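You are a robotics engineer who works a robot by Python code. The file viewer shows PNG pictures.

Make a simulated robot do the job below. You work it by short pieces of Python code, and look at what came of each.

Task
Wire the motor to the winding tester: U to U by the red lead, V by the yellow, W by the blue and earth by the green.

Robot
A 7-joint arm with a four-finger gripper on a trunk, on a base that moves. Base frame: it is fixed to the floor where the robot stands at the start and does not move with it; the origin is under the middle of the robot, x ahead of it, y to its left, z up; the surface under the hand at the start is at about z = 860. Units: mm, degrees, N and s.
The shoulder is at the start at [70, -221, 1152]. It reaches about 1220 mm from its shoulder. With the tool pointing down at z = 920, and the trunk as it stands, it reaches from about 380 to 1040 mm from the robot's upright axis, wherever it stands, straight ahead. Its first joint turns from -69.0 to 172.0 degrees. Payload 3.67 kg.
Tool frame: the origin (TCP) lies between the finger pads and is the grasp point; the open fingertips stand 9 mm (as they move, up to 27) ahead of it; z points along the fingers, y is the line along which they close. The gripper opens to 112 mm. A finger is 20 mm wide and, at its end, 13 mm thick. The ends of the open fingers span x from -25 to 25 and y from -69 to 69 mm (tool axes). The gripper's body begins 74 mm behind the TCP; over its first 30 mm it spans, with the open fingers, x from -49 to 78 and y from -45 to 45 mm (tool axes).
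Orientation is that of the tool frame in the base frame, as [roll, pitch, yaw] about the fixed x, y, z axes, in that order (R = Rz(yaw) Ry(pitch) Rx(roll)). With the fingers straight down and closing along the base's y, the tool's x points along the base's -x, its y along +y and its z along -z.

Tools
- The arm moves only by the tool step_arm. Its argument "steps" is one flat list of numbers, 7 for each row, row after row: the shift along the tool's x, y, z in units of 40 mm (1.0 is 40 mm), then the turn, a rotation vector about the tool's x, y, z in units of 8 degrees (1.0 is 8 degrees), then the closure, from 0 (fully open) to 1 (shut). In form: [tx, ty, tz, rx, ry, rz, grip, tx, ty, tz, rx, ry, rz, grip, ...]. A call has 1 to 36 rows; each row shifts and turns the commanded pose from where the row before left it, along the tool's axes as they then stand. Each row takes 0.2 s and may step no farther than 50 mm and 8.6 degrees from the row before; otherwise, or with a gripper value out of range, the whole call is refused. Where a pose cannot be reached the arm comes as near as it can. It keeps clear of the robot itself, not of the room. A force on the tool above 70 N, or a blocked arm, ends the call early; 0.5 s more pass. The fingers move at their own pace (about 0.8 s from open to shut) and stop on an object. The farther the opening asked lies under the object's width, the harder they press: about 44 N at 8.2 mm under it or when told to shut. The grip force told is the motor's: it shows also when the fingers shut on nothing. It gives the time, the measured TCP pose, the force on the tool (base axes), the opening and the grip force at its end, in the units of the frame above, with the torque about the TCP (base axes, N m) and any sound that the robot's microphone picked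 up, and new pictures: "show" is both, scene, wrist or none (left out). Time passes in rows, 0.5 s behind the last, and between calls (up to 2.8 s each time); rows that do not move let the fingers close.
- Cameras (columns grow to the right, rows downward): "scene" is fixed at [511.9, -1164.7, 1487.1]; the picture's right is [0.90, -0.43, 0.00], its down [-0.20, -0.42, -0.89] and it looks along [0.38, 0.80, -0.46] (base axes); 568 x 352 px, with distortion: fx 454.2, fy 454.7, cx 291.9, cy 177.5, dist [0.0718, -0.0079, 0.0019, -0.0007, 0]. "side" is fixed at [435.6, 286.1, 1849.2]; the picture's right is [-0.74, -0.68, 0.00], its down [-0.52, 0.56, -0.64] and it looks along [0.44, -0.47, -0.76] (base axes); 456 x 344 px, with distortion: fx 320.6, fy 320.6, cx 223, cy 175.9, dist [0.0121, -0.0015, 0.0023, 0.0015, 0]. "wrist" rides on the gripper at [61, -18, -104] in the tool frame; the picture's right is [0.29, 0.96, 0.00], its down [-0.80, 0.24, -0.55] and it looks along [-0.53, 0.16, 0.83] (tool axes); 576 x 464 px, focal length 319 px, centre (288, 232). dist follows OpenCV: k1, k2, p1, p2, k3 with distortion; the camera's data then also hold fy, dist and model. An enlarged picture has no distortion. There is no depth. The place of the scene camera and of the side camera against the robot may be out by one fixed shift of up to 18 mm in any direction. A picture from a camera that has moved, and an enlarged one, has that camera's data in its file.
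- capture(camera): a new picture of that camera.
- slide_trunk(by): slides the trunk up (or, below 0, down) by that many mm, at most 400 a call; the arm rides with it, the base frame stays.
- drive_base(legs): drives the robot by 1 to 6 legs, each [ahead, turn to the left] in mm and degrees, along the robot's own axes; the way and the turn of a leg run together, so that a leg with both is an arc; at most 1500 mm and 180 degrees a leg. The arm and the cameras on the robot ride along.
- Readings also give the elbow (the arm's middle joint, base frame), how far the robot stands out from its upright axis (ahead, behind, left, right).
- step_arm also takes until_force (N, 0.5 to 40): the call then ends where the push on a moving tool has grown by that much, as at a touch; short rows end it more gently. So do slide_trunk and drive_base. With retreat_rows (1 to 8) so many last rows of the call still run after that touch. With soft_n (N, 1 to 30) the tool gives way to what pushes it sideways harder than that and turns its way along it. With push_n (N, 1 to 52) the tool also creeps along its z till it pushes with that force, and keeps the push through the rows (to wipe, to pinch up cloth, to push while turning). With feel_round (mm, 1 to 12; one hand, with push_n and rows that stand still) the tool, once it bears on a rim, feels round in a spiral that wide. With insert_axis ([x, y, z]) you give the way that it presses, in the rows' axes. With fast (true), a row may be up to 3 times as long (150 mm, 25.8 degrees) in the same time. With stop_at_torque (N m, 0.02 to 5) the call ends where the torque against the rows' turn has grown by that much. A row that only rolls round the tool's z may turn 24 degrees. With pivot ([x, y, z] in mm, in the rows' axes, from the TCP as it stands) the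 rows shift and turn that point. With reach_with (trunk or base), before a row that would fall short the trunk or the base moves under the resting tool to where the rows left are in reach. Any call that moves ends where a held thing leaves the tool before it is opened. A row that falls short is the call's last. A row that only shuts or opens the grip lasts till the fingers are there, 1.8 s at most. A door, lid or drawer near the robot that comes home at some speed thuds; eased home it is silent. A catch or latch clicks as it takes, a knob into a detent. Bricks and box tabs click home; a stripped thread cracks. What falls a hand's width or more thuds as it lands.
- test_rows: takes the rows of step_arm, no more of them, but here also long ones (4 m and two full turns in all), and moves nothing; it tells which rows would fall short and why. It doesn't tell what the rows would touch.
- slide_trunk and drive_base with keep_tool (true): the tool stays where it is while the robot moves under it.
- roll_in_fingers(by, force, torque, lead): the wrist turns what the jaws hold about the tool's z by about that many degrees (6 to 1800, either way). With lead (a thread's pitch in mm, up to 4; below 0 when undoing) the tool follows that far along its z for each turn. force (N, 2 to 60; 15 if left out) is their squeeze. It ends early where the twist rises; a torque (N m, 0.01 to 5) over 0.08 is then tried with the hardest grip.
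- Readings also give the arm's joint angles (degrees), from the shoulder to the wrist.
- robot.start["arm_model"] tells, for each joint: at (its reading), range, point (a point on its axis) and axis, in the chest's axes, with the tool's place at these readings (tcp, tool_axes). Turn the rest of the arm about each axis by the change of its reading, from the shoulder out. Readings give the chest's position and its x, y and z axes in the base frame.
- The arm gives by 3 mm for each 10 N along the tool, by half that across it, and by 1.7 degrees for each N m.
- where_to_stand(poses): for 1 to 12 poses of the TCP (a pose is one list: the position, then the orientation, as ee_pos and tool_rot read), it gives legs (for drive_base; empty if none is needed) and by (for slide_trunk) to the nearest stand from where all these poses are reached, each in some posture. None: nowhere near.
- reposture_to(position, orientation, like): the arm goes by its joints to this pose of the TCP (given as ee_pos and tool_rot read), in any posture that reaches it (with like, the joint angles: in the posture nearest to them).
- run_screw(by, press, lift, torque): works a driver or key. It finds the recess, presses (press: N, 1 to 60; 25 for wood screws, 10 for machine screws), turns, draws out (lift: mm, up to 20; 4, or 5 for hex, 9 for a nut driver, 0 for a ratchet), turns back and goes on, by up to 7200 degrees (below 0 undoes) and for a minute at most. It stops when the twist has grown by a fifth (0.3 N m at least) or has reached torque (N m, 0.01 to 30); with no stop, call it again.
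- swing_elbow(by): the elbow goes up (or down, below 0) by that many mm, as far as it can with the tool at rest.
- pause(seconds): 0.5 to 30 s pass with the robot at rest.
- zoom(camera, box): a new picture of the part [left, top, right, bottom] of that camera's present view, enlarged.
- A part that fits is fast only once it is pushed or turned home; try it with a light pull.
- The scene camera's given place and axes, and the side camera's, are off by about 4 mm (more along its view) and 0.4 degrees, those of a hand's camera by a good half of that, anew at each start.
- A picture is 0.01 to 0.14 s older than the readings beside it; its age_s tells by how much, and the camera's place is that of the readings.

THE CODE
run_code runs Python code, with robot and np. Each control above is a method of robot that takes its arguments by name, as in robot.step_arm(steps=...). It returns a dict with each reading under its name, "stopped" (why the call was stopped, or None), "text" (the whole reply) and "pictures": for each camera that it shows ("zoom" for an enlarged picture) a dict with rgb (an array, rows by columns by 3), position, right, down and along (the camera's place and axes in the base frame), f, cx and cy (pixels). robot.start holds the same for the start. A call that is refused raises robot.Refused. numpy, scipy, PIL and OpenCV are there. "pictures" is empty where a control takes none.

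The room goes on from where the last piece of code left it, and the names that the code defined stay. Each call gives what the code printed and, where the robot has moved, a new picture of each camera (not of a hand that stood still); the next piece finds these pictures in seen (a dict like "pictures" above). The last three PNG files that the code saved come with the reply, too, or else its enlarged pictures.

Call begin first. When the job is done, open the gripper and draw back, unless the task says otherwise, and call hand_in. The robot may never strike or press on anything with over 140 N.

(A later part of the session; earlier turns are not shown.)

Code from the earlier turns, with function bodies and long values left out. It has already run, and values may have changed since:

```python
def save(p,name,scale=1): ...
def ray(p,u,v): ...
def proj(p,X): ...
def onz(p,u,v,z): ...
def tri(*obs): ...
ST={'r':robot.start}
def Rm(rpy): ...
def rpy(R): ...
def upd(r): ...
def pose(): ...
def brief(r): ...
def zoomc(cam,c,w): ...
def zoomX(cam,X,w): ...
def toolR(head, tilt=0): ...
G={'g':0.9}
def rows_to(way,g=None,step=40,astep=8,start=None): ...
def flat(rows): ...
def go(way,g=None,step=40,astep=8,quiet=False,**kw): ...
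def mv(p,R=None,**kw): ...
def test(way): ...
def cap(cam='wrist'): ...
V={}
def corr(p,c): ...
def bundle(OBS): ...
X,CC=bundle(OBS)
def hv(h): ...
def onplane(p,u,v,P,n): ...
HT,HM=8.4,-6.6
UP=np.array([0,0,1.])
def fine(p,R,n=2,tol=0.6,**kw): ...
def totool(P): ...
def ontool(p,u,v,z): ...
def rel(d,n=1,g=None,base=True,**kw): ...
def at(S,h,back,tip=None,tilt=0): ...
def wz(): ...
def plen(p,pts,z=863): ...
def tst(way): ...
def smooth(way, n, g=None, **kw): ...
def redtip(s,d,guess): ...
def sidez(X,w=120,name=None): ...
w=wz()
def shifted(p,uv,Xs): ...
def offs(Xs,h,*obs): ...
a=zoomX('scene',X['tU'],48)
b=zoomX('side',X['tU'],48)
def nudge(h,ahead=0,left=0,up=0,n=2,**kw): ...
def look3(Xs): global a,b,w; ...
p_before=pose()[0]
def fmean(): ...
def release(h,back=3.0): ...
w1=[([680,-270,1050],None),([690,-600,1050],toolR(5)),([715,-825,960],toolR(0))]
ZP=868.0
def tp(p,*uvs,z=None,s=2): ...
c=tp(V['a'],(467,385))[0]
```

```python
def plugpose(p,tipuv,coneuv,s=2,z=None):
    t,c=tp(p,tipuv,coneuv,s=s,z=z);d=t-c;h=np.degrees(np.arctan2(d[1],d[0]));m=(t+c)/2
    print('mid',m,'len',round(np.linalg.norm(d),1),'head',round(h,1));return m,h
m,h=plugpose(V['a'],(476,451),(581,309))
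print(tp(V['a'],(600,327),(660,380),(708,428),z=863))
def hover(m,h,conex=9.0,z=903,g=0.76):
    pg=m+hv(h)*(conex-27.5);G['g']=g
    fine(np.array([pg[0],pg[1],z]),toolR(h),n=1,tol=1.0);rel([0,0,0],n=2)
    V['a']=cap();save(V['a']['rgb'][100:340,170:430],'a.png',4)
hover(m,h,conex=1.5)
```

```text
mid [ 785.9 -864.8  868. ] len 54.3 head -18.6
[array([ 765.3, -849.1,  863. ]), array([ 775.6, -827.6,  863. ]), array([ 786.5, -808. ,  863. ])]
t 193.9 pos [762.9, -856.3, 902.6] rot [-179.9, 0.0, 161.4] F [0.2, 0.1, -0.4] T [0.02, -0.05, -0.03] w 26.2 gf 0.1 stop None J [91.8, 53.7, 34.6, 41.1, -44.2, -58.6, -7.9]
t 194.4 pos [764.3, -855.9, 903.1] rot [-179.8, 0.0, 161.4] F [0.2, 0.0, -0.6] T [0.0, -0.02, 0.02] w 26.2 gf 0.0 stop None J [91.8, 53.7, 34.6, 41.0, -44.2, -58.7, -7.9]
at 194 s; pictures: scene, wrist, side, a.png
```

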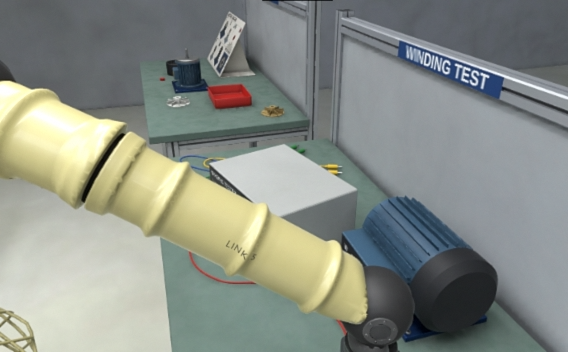

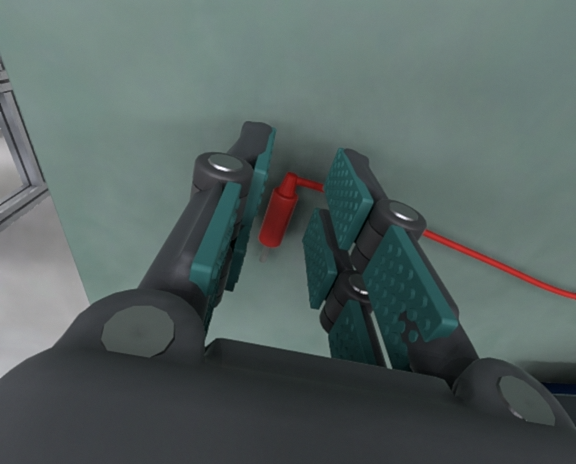

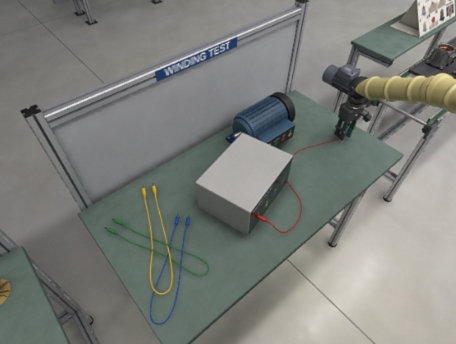

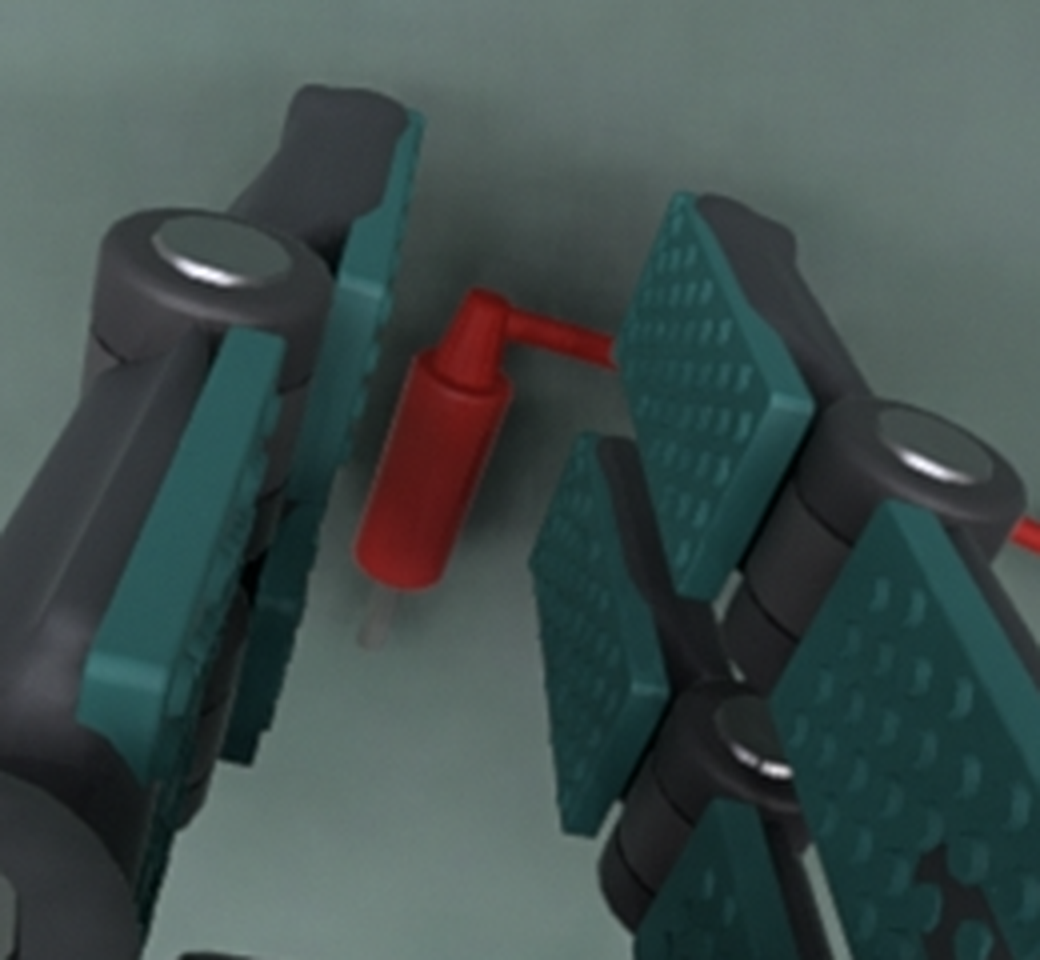

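```python
def c4(u,v): return (2*(170+u/4),2*(100+v/4))
def show_tool(*uvs,z=None):
    for P in tp(V['a'],*[c4(*uv) for uv in uvs],z=z):print(totool(P))
show_tool((372,640),(488,298));show_tool((610,352),z=863)
def down():
    r=rel([0,0,893.5-pose()[0][2]],n=2)
    r=rel([0,0,-10],n=8,until_force=4);rel([0,0,1.2])
down()
V['a']=cap();save(V['a']['rgb'][100:340,170:430],'a.png',4)
```

```text
[-49.6  -1.7  35.1]
[ 3.9 -1.1 35.1]
[-0.6 16.2 40. ]
t 195.2 pos [762.8, -854.2, 894.2] rot [-179.8, -0.1, 161.4] F [0.1, 0.3, -0.4] T [0.01, 0.01, -0.01] w 26.2 gf 0.0 stop None J [90.0, 53.1, 35.1, 39.4, -43.1, -58.5, -8.8]
t 197.1 pos [763.4, -854.9, 888.7] rot [-179.8, 0.0, 161.4] F [-0.8, -0.7, -0.5] T [-0.01, -0.03, -0.02] w 26.2 gf 0.0 stop stopped in row 7: the force on the tool changed by as much as was asked; the commanded pose now lies on the row's line, as far along as the tool got J [88.4, 52.6, 35.8, 37.6, -42.0, -58.7, -9.9]
t 197.6 pos [763.1, -854.9, 888.5] rot [-179.8, 0.0, 161.4] F [0.7, -0.2, -1.1] T [0.0, 0.01, -0.01] w 26.2 gf 0.1 stop None J [88.3, 52.6, 35.8, 37.6, -41.9, -58.7, -9.9]
at 198 s; pictures: scene, wrist, side, a.png
```

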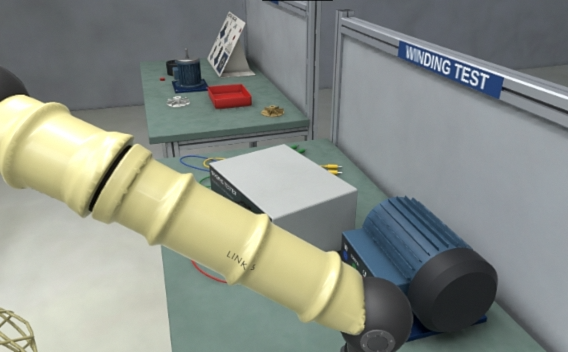

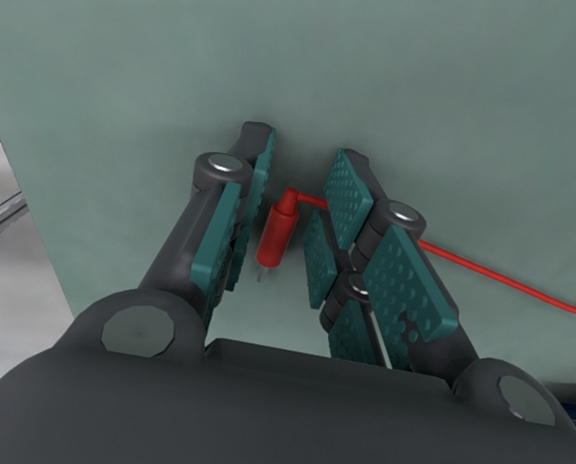

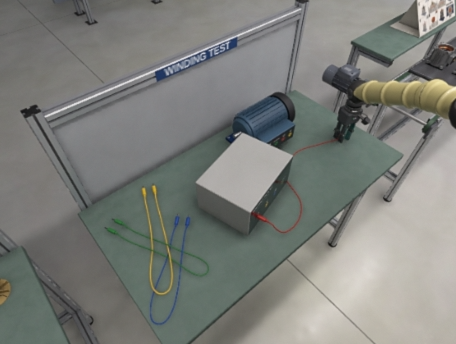

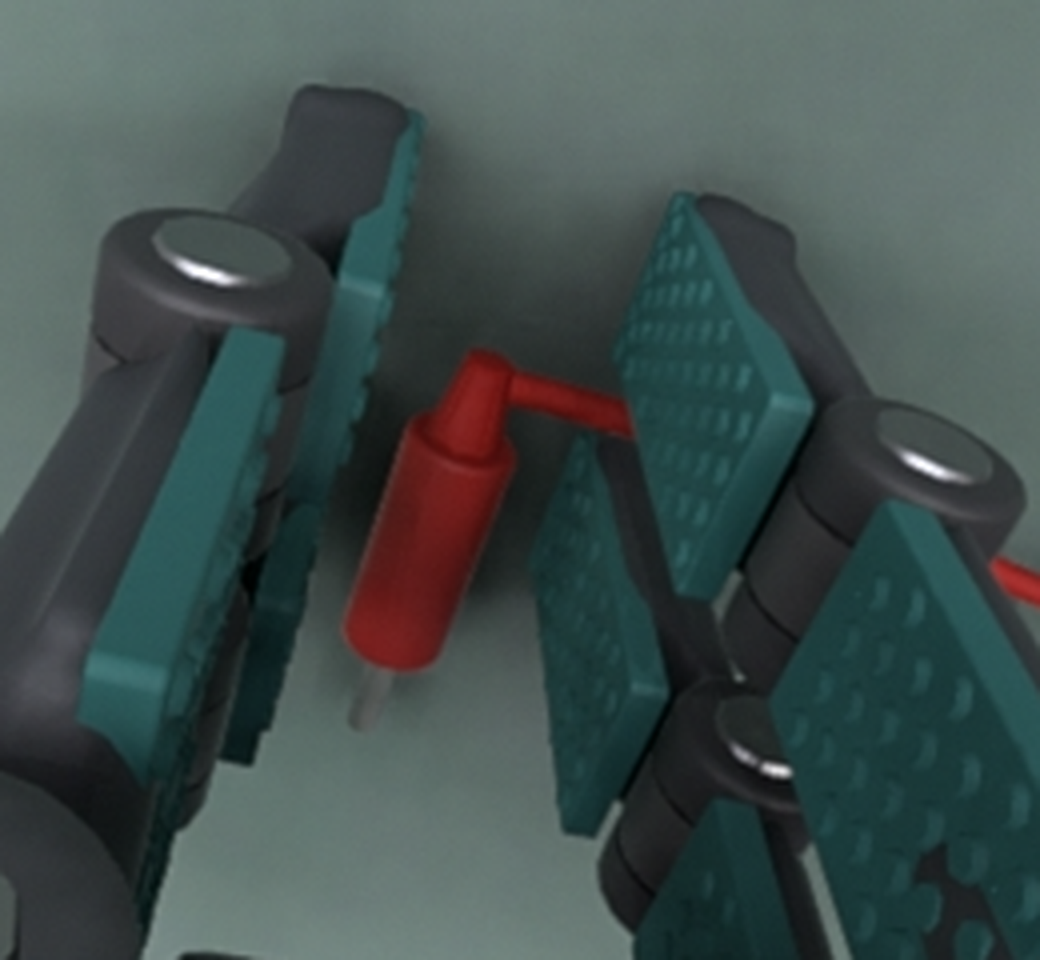

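```python
def grab():
    rel([0,0,0],g=1.0);r=rel([0,0,35],n=4)
    global w
    w=robot.zoom(camera='wrist',box=[205,165,365,301])['pictures']['zoom'];return r
grab()
smooth([([640,-840,945],toolR(-15)),([640,-740,990],toolR(-5))],20)
b1=sidez([740,-640,900],150)
```

```text
t 198.7 pos [763.2, -854.7, 888.9] rot [-179.9, -0.1, 161.4] F [-0.5, 0.2, 0.2] T [-0.02, -0.02, 0.02] w 12.7 gf 43.4 stop None J [89.1, 52.8, 35.4, 38.6, -42.4, -58.5, -9.3]
t 200.0 pos [762.4, -855.7, 924.8] rot [-179.9, -0.1, 161.4] F [0.0, 0.5, -0.2] T [0.0, 0.0, 0.01] w 12.7 gf 43.8 stop None J [95.0, 54.3, 32.7, 43.0, -44.7, -59.2, -7.1]
t 205.1 pos [640.0, -740.3, 986.5] rot [-179.9, 0.1, 174.9] F [0.2, -0.3, -0.1] T [0.0, 0.0, 0.01] w 12.7 gf 44.2 stop None J [130.5, 70.3, 15.2, 85.8, -72.3, -56.2, 6.8]
at 205 s; pictures: scene, wrist, side, 210_zoom.png, 212_zoom.png
```

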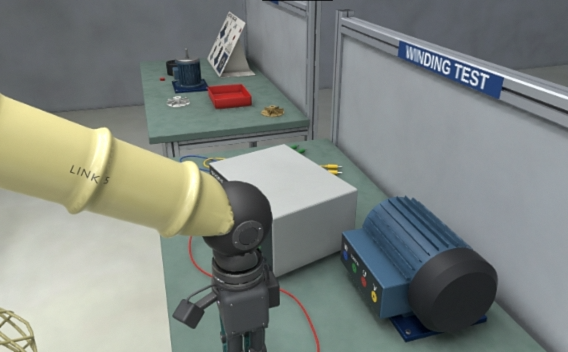

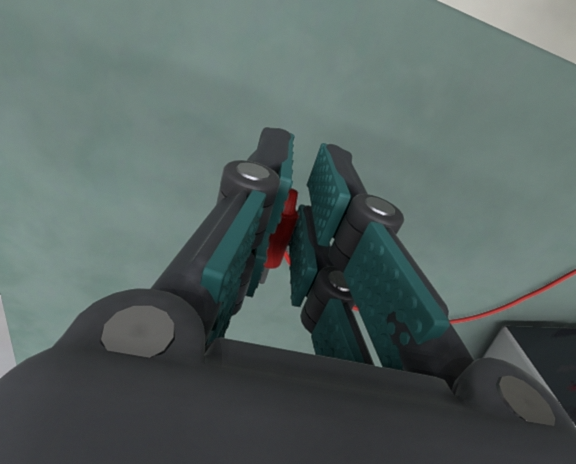

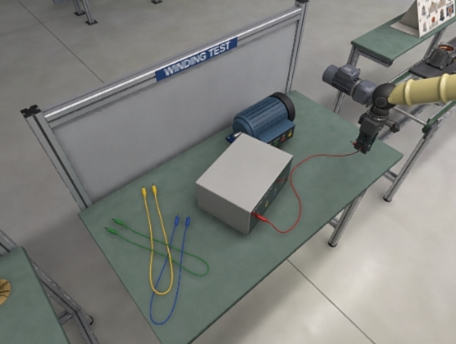

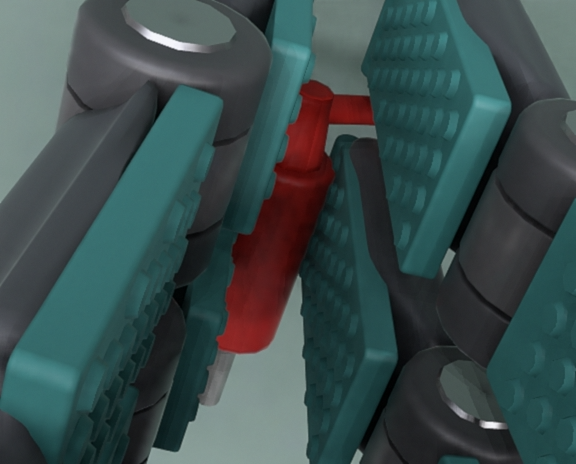

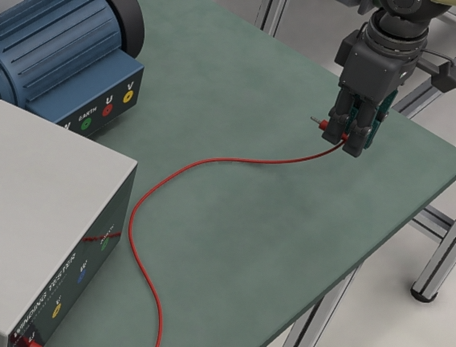

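```python
w1=[([545,-900,945],toolR(-20))]
print(tst(w1));smooth(w1,15)
b1=sidez([700,-640,900],170)
TIP=np.array([-50.5,0,20.5])
for k in X:
    if k[0] in 'tm': X[k]=X[k]-UP*1.0
p1,R1=at(X['mU'],HM,40)
w1=[([640,-740,1060],toolR(0)),([760,-630,1010],toolR(HM)),(p1+UP*10,R1)]
print(tst(w1));smooth(w1,30)
fine(*at(X['mU'],HM,8))
look3(X['mU'])
```

```text
every row is in reach
t 208.9 pos [540.5, -900.4, 935.8] rot [179.9, -1.3, 160.0] F [0.3, 0.3, 0.1] T [0.0, 0.0, 0.05] w 12.7 gf 43.9 stop None J [141.0, 86.0, 12.2, 78.9, -83.0, -65.3, 9.5]
every row is in reach
t 216.0 pos [832.8, -607.6, 965.3] rot [-179.8, 1.2, 173.4] F [-0.1, -0.4, 1.0] T [0.03, -0.02, 0.03] w 12.7 gf 43.5 stop None J [107.1, 47.8, 30.5, 68.0, -56.7, -52.8, 9.7]
t 218.3 pos [860.4, -613.9, 939.1] rot [179.8, -0.1, 173.4] F [0.4, 0.1, 0.2] T [-0.03, 0.0, -0.03] w 12.7 gf 43.8 stop None J [100.1, 44.7, 34.6, 58.6, -53.2, -55.6, 4.9]
at 218 s; pictures: scene, wrist, side, 222_zoom.png, 223_zoom.png, 224_zoom.png
```

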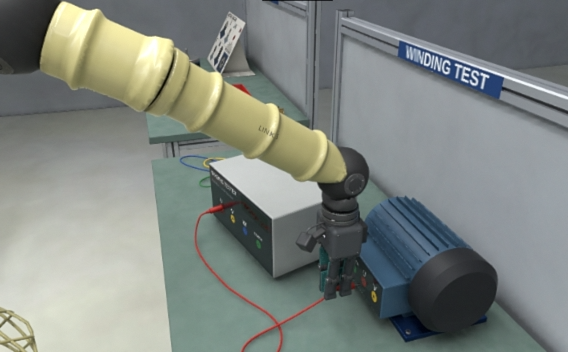

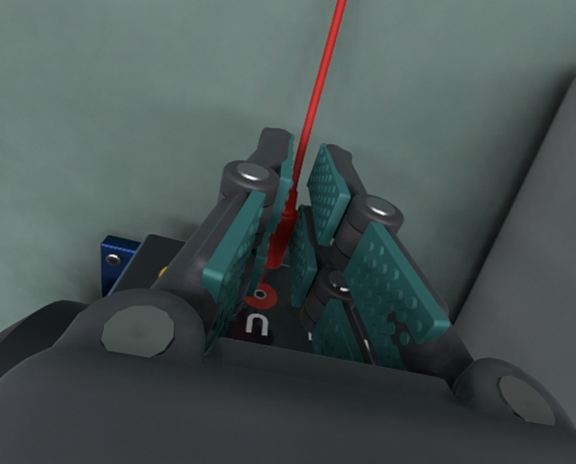

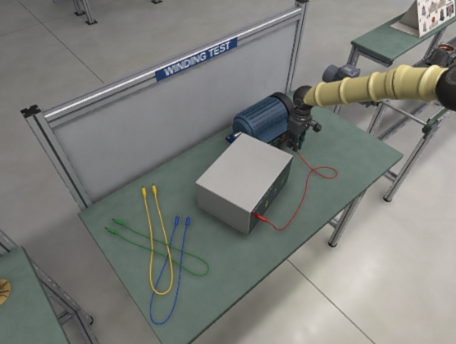

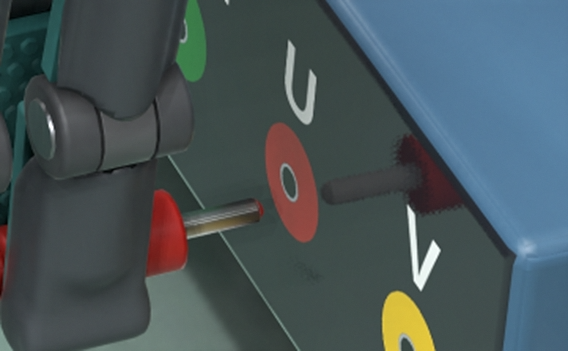

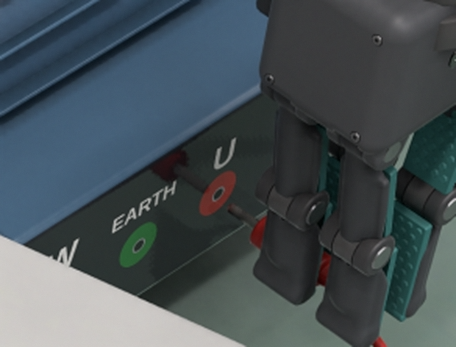

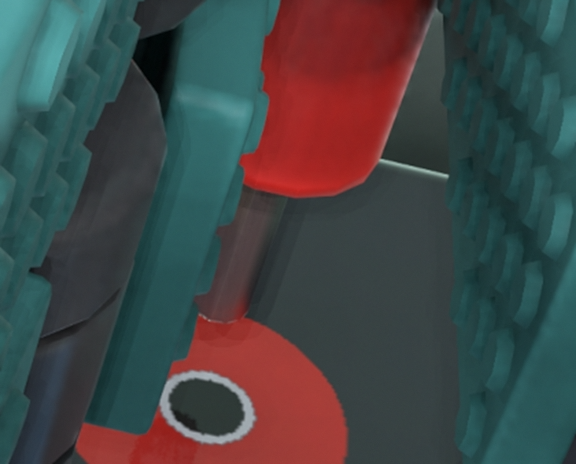

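```python
d=offs(X['mU'],HM,(a,(289,182),(260,208)),(b,(217,193),(230,210)),(w,(207,407),(224,308)))
rel(d-hv(HM)*2.5,n=3);rel([0,0,0],n=1)
look3(X['mU'])
```

```text
ahead,left,up: [5.8 0.6 3.6] res [0.7 1.  0.4] tip in tool [-53.2  -0.1  21.5]
t 219.2 pos [864.0, -612.5, 945.4] rot [179.8, -0.1, 173.4] F [-1.4, 0.2, -0.6] T [-0.01, 0.01, 0.01] w 12.7 gf 43.5 stop None J [100.4, 44.6, 34.6, 58.4, -53.0, -56.0, 4.9]
t 219.5 pos [863.9, -612.5, 945.3] rot [179.8, -0.1, 173.4] F [-0.2, -0.2, 0.8] T [0.01, 0.01, 0.0] w 12.7 gf 43.4 stop None J [100.4, 44.6, 34.6, 58.3, -53.0, -56.0, 4.9]
at 220 s; pictures: scene, wrist, side, 228_zoom.png, 229_zoom.png, 230_zoom.png
```

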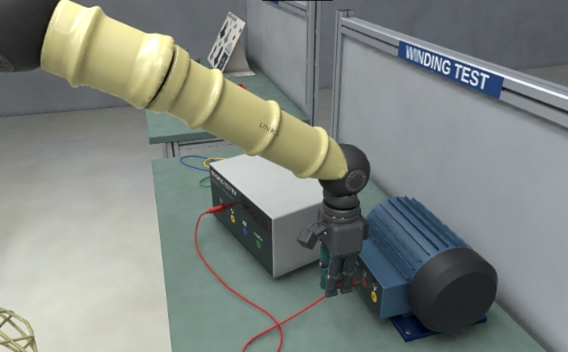

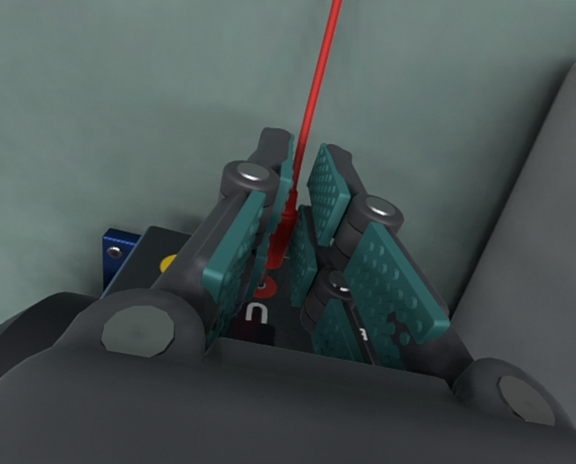

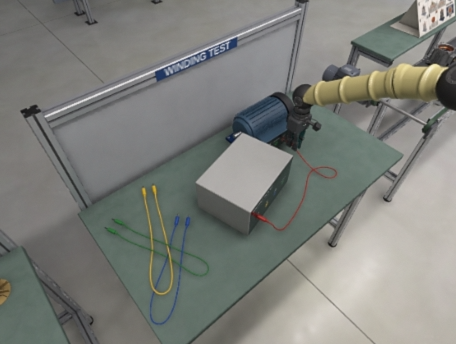

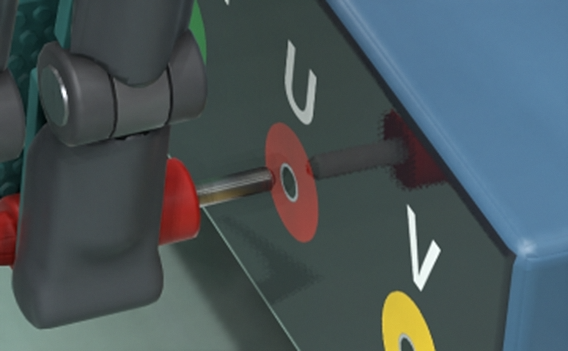

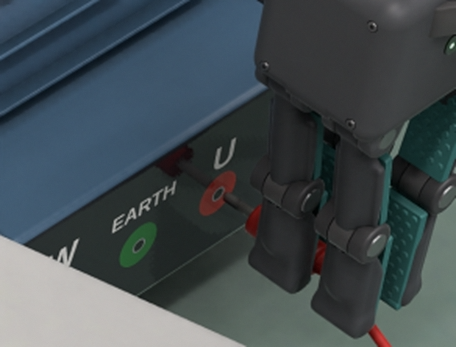

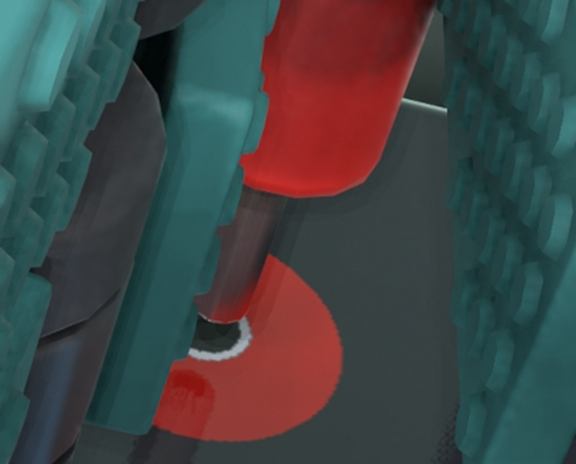

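```python
d=offs(X['mU'],HM,(a,(289,182),(273,179)),(b,(217,193),(227,198)),(w,(203,327),(224,308)))
rel(d-hv(HM)*(d@hv(HM)),n=1);rel([0,0,0],n=1)
def push1(h,dist=10):
    global p_before
    p_before=pose()[0]
    r=nudge(h,dist,n=8,until_force=9);print('advance',(pose()[0]-p_before)@hv(h), 'heard' in r['text'] and r['text'].split('heard')[-1])
push1(HM)
look3(X['mU'])
```

```text
ahead,left,up: [ 3.8 -0.2 -1.4] res [0.8 1.1 0.6] tip in tool [-51.9  -1.2  22.8]
t 220.0 pos [863.4, -612.0, 943.0] rot [179.8, -0.1, 173.4] F [-0.2, -1.4, 0.0] T [-0.02, -0.02, -0.04] w 12.7 gf 44.0 stop None J [100.1, 44.4, 34.7, 58.0, -52.9, -55.9, 4.7]
t 220.3 pos [863.1, -612.0, 943.3] rot [179.8, -0.1, 173.4] F [0.2, 0.0, -0.4] T [0.0, -0.02, 0.01] w 12.7 gf 43.6 stop None J [100.1, 44.4, 34.7, 58.0, -52.9, -55.9, 4.7]
t 222.2 pos [871.7, -614.1, 943.0] rot [179.9, -0.2, 173.4] F [-4.4, 1.1, -0.2] T [0.0, 0.07, 0.0] w 12.7 gf 43.9 stop None J [99.1, 43.5, 35.2, 55.8, -51.9, -56.8, 3.7]
advance 8.784373800198454 False
at 222 s; pictures: scene, wrist, side, 235_zoom.png, 236_zoom.png, 237_zoom.png
```

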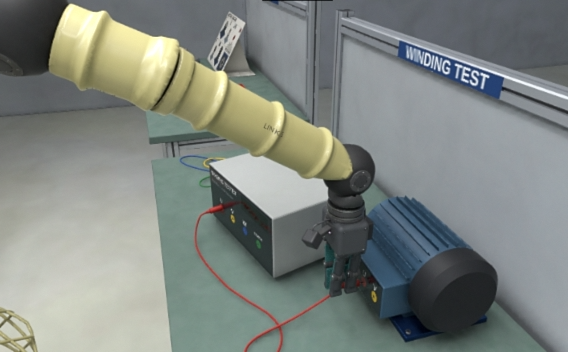

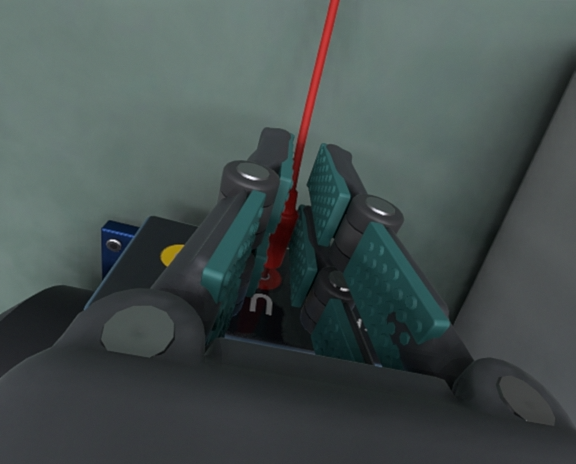

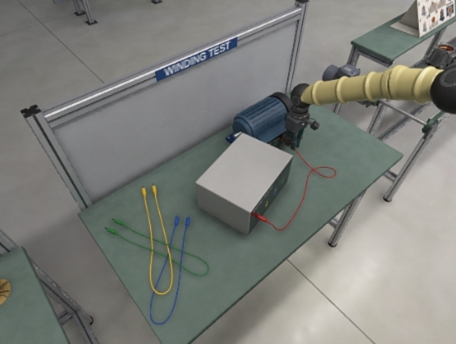

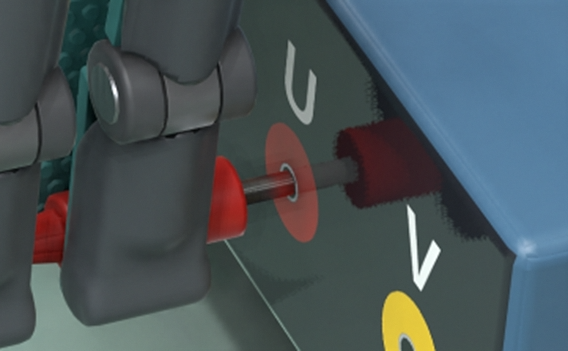

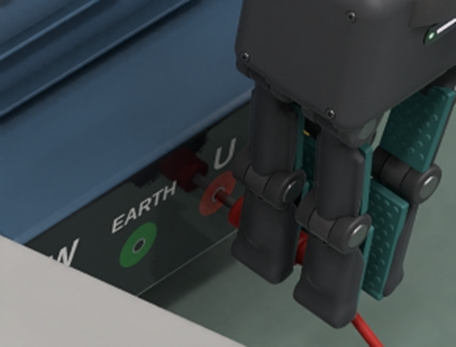

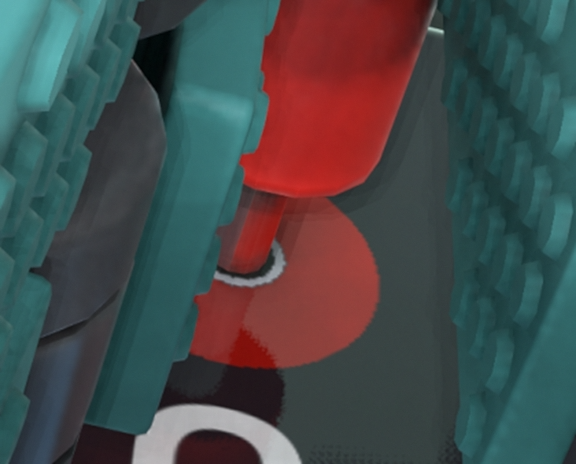

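```python
def push2(h):
    snap=False
    for dist,n,f in [(7,6,14),(5,6,12),(2,3,8),(2,3,8),(2,3,8)]:
        r=nudge(h,dist,n=n,until_force=f);hd='heard' in r['text'] and r['text'].split('heard')[-1]
        snap=snap or bool(hd);F=-np.array(r['wrist_force'])@hv(h)
        print('advance',round((pose()[0]-p_before)@hv(h),1),'F',round(F,1),hd)
        if (snap and F>12) or F>20:break
    return snap
if push2(HM): release(HM)
look3(X['mU'])
```

```text
t 223.7 pos [877.5, -615.3, 943.1] rot [179.7, -0.4, 173.5] F [-9.0, 1.1, 1.5] T [0.02, 0.11, -0.01] w 12.7 gf 43.8 stop None J [98.2, 42.8, 35.7, 53.8, -51.1, -57.7, 2.7]
advance 14.7 F 9.1 False
t 225.2 pos [881.9, -615.6, 943.3] rot [179.8, -0.5, 173.3] F [-8.9, 1.2, 0.3] T [0.02, 0.25, 0.01] w 12.7 gf 43.6 stop None J [97.7, 42.3, 35.9, 52.6, -50.6, -58.2, 2.3]
advance 19.1 F 9.0 : snap
t 226.0 pos [882.3, -615.7, 943.3] rot [179.8, -0.6, 173.4] F [-12.0, 1.6, 0.9] T [0.03, 0.19, 0.0] w 12.7 gf 43.8 stop None J [97.6, 42.2, 36.0, 52.3, -50.5, -58.3, 2.1]
advance 19.5 F 12.1 False
axial -12.3 [ 882.3 -615.7  943.3]
t 227.1 pos [882.2, -615.6, 943.2] rot [179.9, -0.4, 173.3] F [-6.4, -0.7, 0.0] T [-0.03, 0.11, -0.09] w 12.7 gf 43.9 stop None J [97.8, 42.2, 35.8, 52.6, -50.6, -58.1, 2.4]
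axial -6.6 [ 882.2 -615.5  943.2]
t 228.1 pos [882.2, -615.5, 943.1] rot [180.0, -0.3, 173.2] F [-3.7, -2.7, -0.1] T [-0.07, 0.08, -0.18] w 12.7 gf 43.7 stop None J [97.9, 42.3, 35.7, 52.9, -50.7, -57.8, 2.6]
axial -3.1 [ 882.2 -615.5  943.1]
t 229.0 pos [882.2, -615.5, 943.0] rot [180.0, -0.2, 173.2] F [-2.6, -1.0, 0.4] T [-0.01, 0.05, -0.08] w 12.7 gf 43.6 stop None J [98.0, 42.4, 35.7, 53.0, -50.8, -57.7, 2.6]
axial -2.9 [ 882.2 -615.6  943. ]
t 229.9 pos [882.1, -615.5, 943.0] rot [179.9, -0.1, 173.3] F [-0.2, -1.7, 0.1] T [-0.04, -0.01, -0.11] w 12.7 gf 43.5 stop None J [98.0, 42.4, 35.7, 53.2, -50.8, -57.5, 2.6]
axial 0.2 [ 882.1 -615.5  942.9]
t 230.9 pos [882.1, -615.5, 942.9] rot [179.9, 0.0, 173.3] F [3.4, -2.1, 0.1] T [-0.05, -0.06, -0.08] w 12.7 gf 43.5 stop None J [98.2, 42.5, 35.6, 53.4, -50.9, -57.3, 2.7]
axial 3.5 [ 882.  -615.6  942.8]
t 231.9 pos [882.1, -615.6, 942.8] rot [179.9, 0.0, 173.3] F [0.1, -1.7, 1.0] T [-0.01, -0.05, -0.1] w 12.7 gf 43.6 stop None J [98.1, 42.5, 35.6, 53.4, -50.8, -57.3, 2.6]
t 232.7 pos [882.0, -614.8, 943.3] rot [179.8, 0.0, 173.3] F [0.0, -0.2, 0.7] T [0.04, 0.01, 0.0] w 24.3 gf 0.0 stop None J [98.2, 42.5, 35.5, 53.5, -50.8, -57.3, 2.7]
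t 233.0 pos [882.0, -614.8, 943.5] rot [179.8, 0.0, 173.3] F [-0.2, 0.9, 0.1] T [0.01, 0.0, -0.01] w 24.3 gf 0.1 stop None J [98.2, 42.5, 35.5, 53.5, -50.8, -57.3, 2.7]
t 233.7 pos [876.9, -614.3, 945.5] rot [179.8, 0.0, 173.3] F [-0.9, -0.3, 0.4] T [-0.01, 0.0, 0.01] w 24.3 gf 0.0 stop None J [99.1, 43.0, 35.0, 54.9, -51.2, -56.9, 3.3]
t 235.6 pos [868.3, -612.5, 992.2] rot [179.8, 0.0, 173.3] F [0.3, -0.3, -0.4] T [0.0, 0.0, 0.01] w 24.3 gf 0.0 stop None J [105.7, 44.9, 32.6, 60.3, -52.6, -58.6, 5.5]
at 236 s; pictures: scene, wrist, side, 258_zoom.png, 259_zoom.png, 260_zoom.png
```

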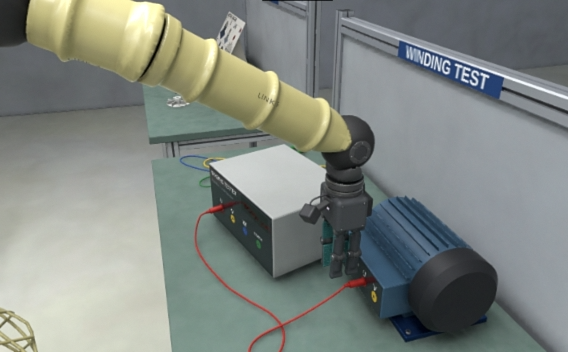

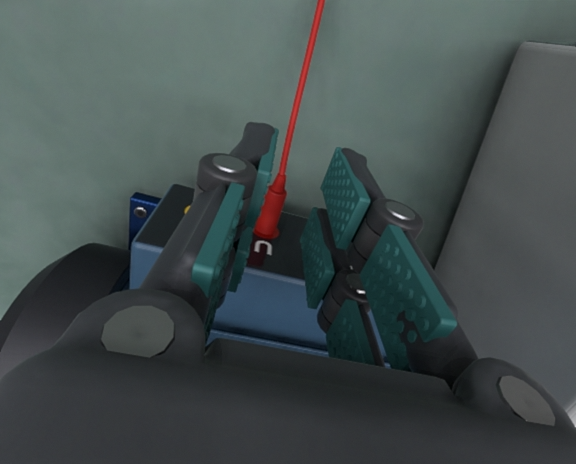

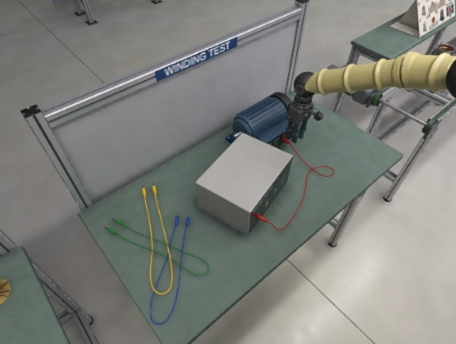

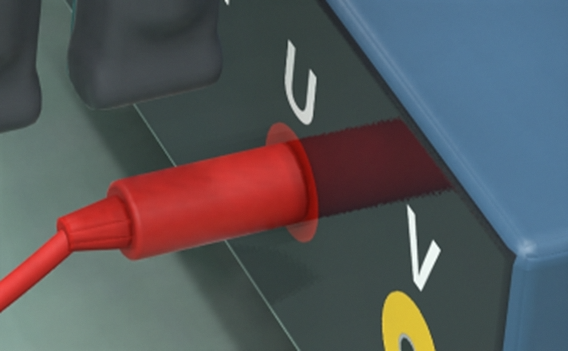

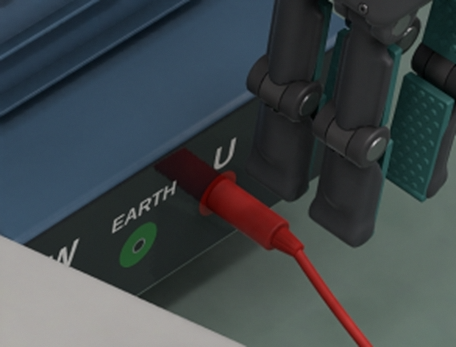

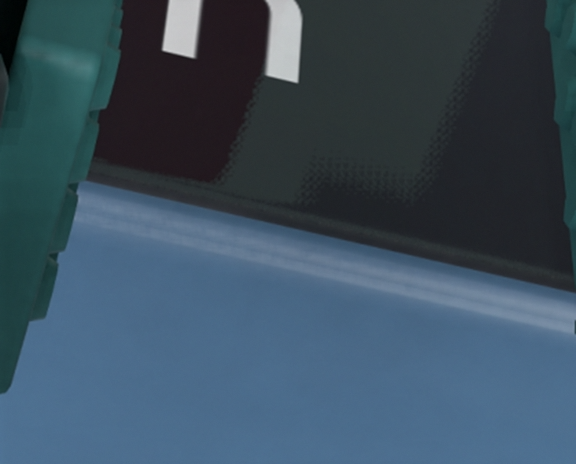

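```python
go([([840,-610,1120],None),([850,-330,1170],toolR(-15))],g=0.4)
def P6(p,h,t=0): return [float(x) for x in p]+[float(x) for x in rpy(toolR(h,t))]
print(robot.where_to_stand(poses=[P6([1160,-55,888],-28),P6([1115,88,888],15),P6([1100,125,888],15),P6([690,-315,944],8),P6([880,-657,944],-7),P6([970,-45,888],-50)])['text'])
print(ST['r']['text'])
```

```text
t 239.2 pos [847.7, -327.8, 1166.5] rot [-179.7, 0.0, 165.6] F [-0.7, 0.7, -0.9] T [0.03, -0.02, 0.0] w 67.0 gf 0.2 stop None J [125.2, 33.7, 31.9, 85.6, -53.9, -61.2, 41.6]
legs: [[0.0, 26.6], [335.4, 0.0], [0.0, -26.6]]
by: -100.0
t: 239.2
ee_pos: [847.7, -327.8, 1166.5]
tool_rot: [-179.7, 0.0, 165.6]
wrist_force: [-0.7, 0.7, -0.9]
ft_torque: [0.03, -0.02, 0.0]
grip_width: 67.0
grasp_force: 0.2
joint angles: [125.2, 33.7, 31.9, 85.6, -53.9, -61.2, 41.6]
elbow: [450.2, -494.2, 1604.2]
joints allow a turn about the tool's z of: [200.0, -220.0]
trunk travel left (down, up): [-820.0, 20.0]
robot x, y, heading: [-2.2, 3.8, -0.4]
stands out: [913.0, 280.0, 300.0, 591.0]
chest position: [1.0, -0.2, 1372.3]
chest axes: [[1.0, 0.0001, -0.0005], [-0.0001, 1.0, 0.0008], [0.0005, -0.0008, 1.0]]
at 239 s; pictures: scene, wrist, side
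```

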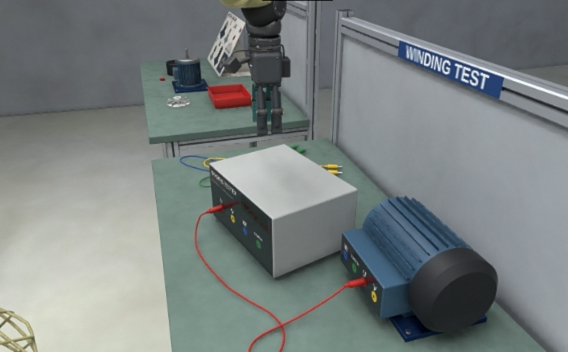

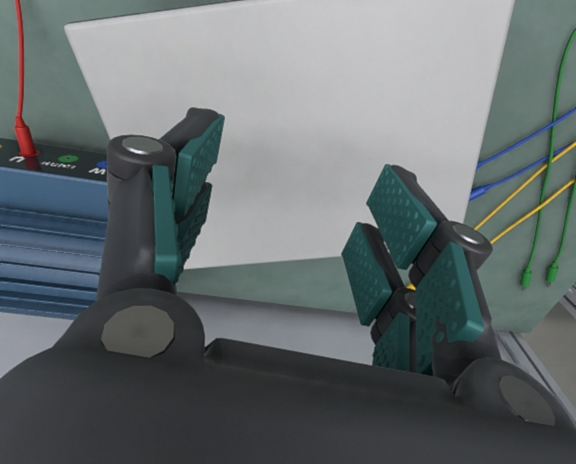

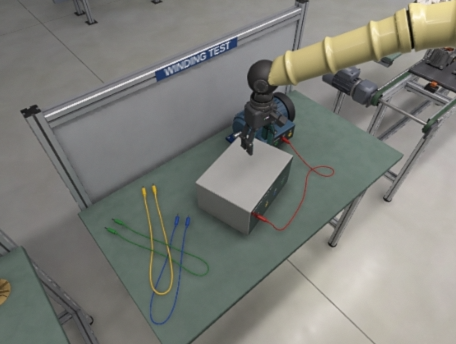

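```python
go([([740,-330,1270],None)])
r=upd(robot.drive_base(legs=[[0,28],[225,0],[0,-28]]));print(r['text'])
r=upd(robot.slide_trunk(by=-100));brief(r)
print(tst([([1130,-55,1100],toolR(-28)),([1160,-55,888],None)]))
print(tst([([1100,125,1100],toolR(15)),([1100,125,888],None)]))
print(tst([([690,-315,1100],toolR(8)),([690,-315,944],None)]))
print(tst([([870,-657,1100],toolR(-7)),([880,-657,944],None)]))
```

```text
t 241.3 pos [738.7, -330.1, 1272.5] rot [-179.7, 0.0, 165.6] F [-1.1, 0.1, -0.7] T [0.05, 0.01, -0.02] w 67.0 gf 0.1 stop None J [142.1, 40.0, 28.3, 101.9, -54.6, -65.5, 47.1]
t: 245.9
ee_pos: [930.8, -238.6, 1271.7]
tool_rot: [-179.9, 0.1, 164.0]
wrist_force: [0.4, -0.3, 0.1]
ft_torque: [-0.02, 0.02, 0.0]
grip_width: 67.0
grasp_force: 0.0
joint angles: [142.1, 39.8, 28.1, 101.8, -54.3, -65.2, 47.4]
elbow: [532.8, -445.6, 1675.4]
trunk travel left (down, up): [-820.0, 20.0]
robot x, y, heading: [196.2, 100.9, -0.9]
stands out: [804.0, 280.0, 300.0, 639.0]
chest position: [197.3, 103.0, 1371.8]
chest axes: [[0.9999, -0.0168, -0.0006], [0.0168, 0.9999, 0.0001], [0.0006, -0.0001, 1.0]]
t 247.7 pos [930.6, -238.7, 1172.6] rot [-179.9, 0.2, 164.1] F [0.4, 0.1, 0.2] T [-0.03, 0.01, 0.0] w 67.0 gf 0.1 stop None J [142.3, 39.8, 28.0, 101.9, -54.3, -65.3, 47.4]
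every row is in reach
every row is in reach
every row is in reach
every row is in reach
at 248 s; pictures: scene, wrist, side
```

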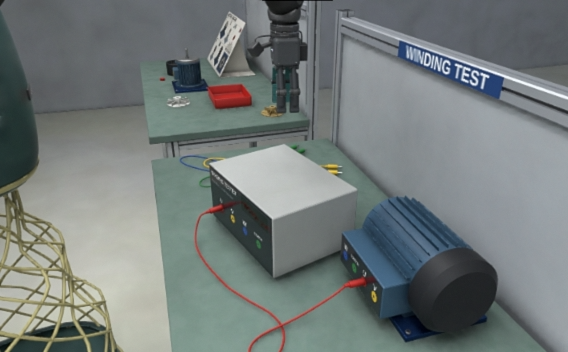

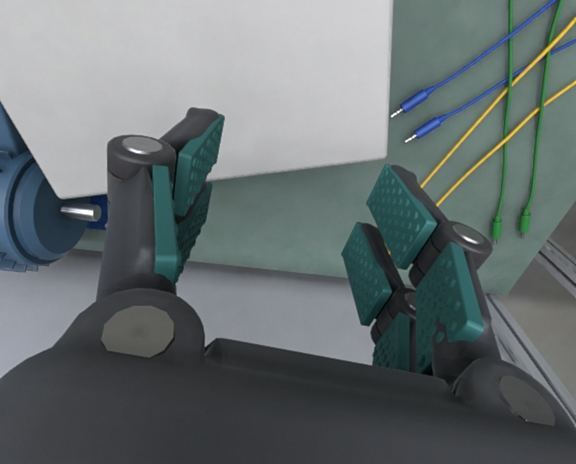

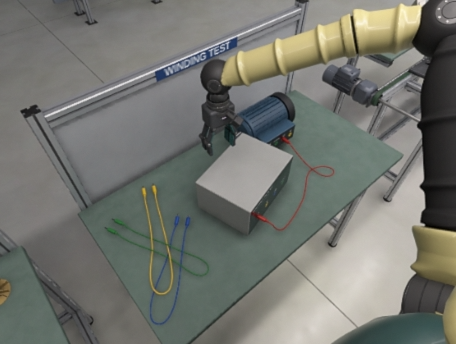

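```python
go([([900,20,1100],toolR(-15)),([900,45,990],toolR(-15))],g=0.0);rel([0,0,0],n=2)
V['c']=cap();save(V['c'],'c.png',2)
w=robot.zoom(camera='wrist',box=[150,60,420,280])['pictures']['zoom'];save(w,'d.png',1.6)
go([([1100,-40,990],toolR(-28))]);rel([0,0,0],n=2)
V['a']=cap();save(V['a'],'e.png',2)
```

```text
t 250.9 pos [900.5, 43.6, 986.8] rot [-179.9, -0.3, 165.0] F [-0.3, 0.0, -0.1] T [-0.01, 0.02, 0.01] w 111.8 gf 0.0 stop None J [125.6, 13.9, 34.0, 105.9, -55.9, -43.4, 72.9]
t 251.3 pos [900.5, 43.5, 987.1] rot [180.0, -0.3, 165.0] F [-0.3, 0.3, -0.6] T [-0.01, 0.0, 0.01] w 111.8 gf 0.1 stop None J [125.6, 13.9, 34.0, 105.9, -55.9, -43.4, 72.9]
t 253.1 pos [1096.8, -40.3, 993.1] rot [-179.8, 0.2, 152.0] F [-0.3, -0.8, -0.2] T [-0.03, 0.0, 0.01] w 111.8 gf 0.1 stop None J [114.6, 15.3, 35.4, 74.6, -47.7, -57.0, 61.3]
t 253.7 pos [1098.2, -41.3, 993.2] rot [-179.8, 0.3, 152.0] F [-0.6, -0.2, 0.7] T [-0.01, -0.01, -0.02] w 111.8 gf 0.1 stop None J [114.7, 15.2, 35.3, 74.6, -47.7, -56.9, 61.4]
at 254 s; pictures: scene, wrist, side, c.png, d.png, e.png
```

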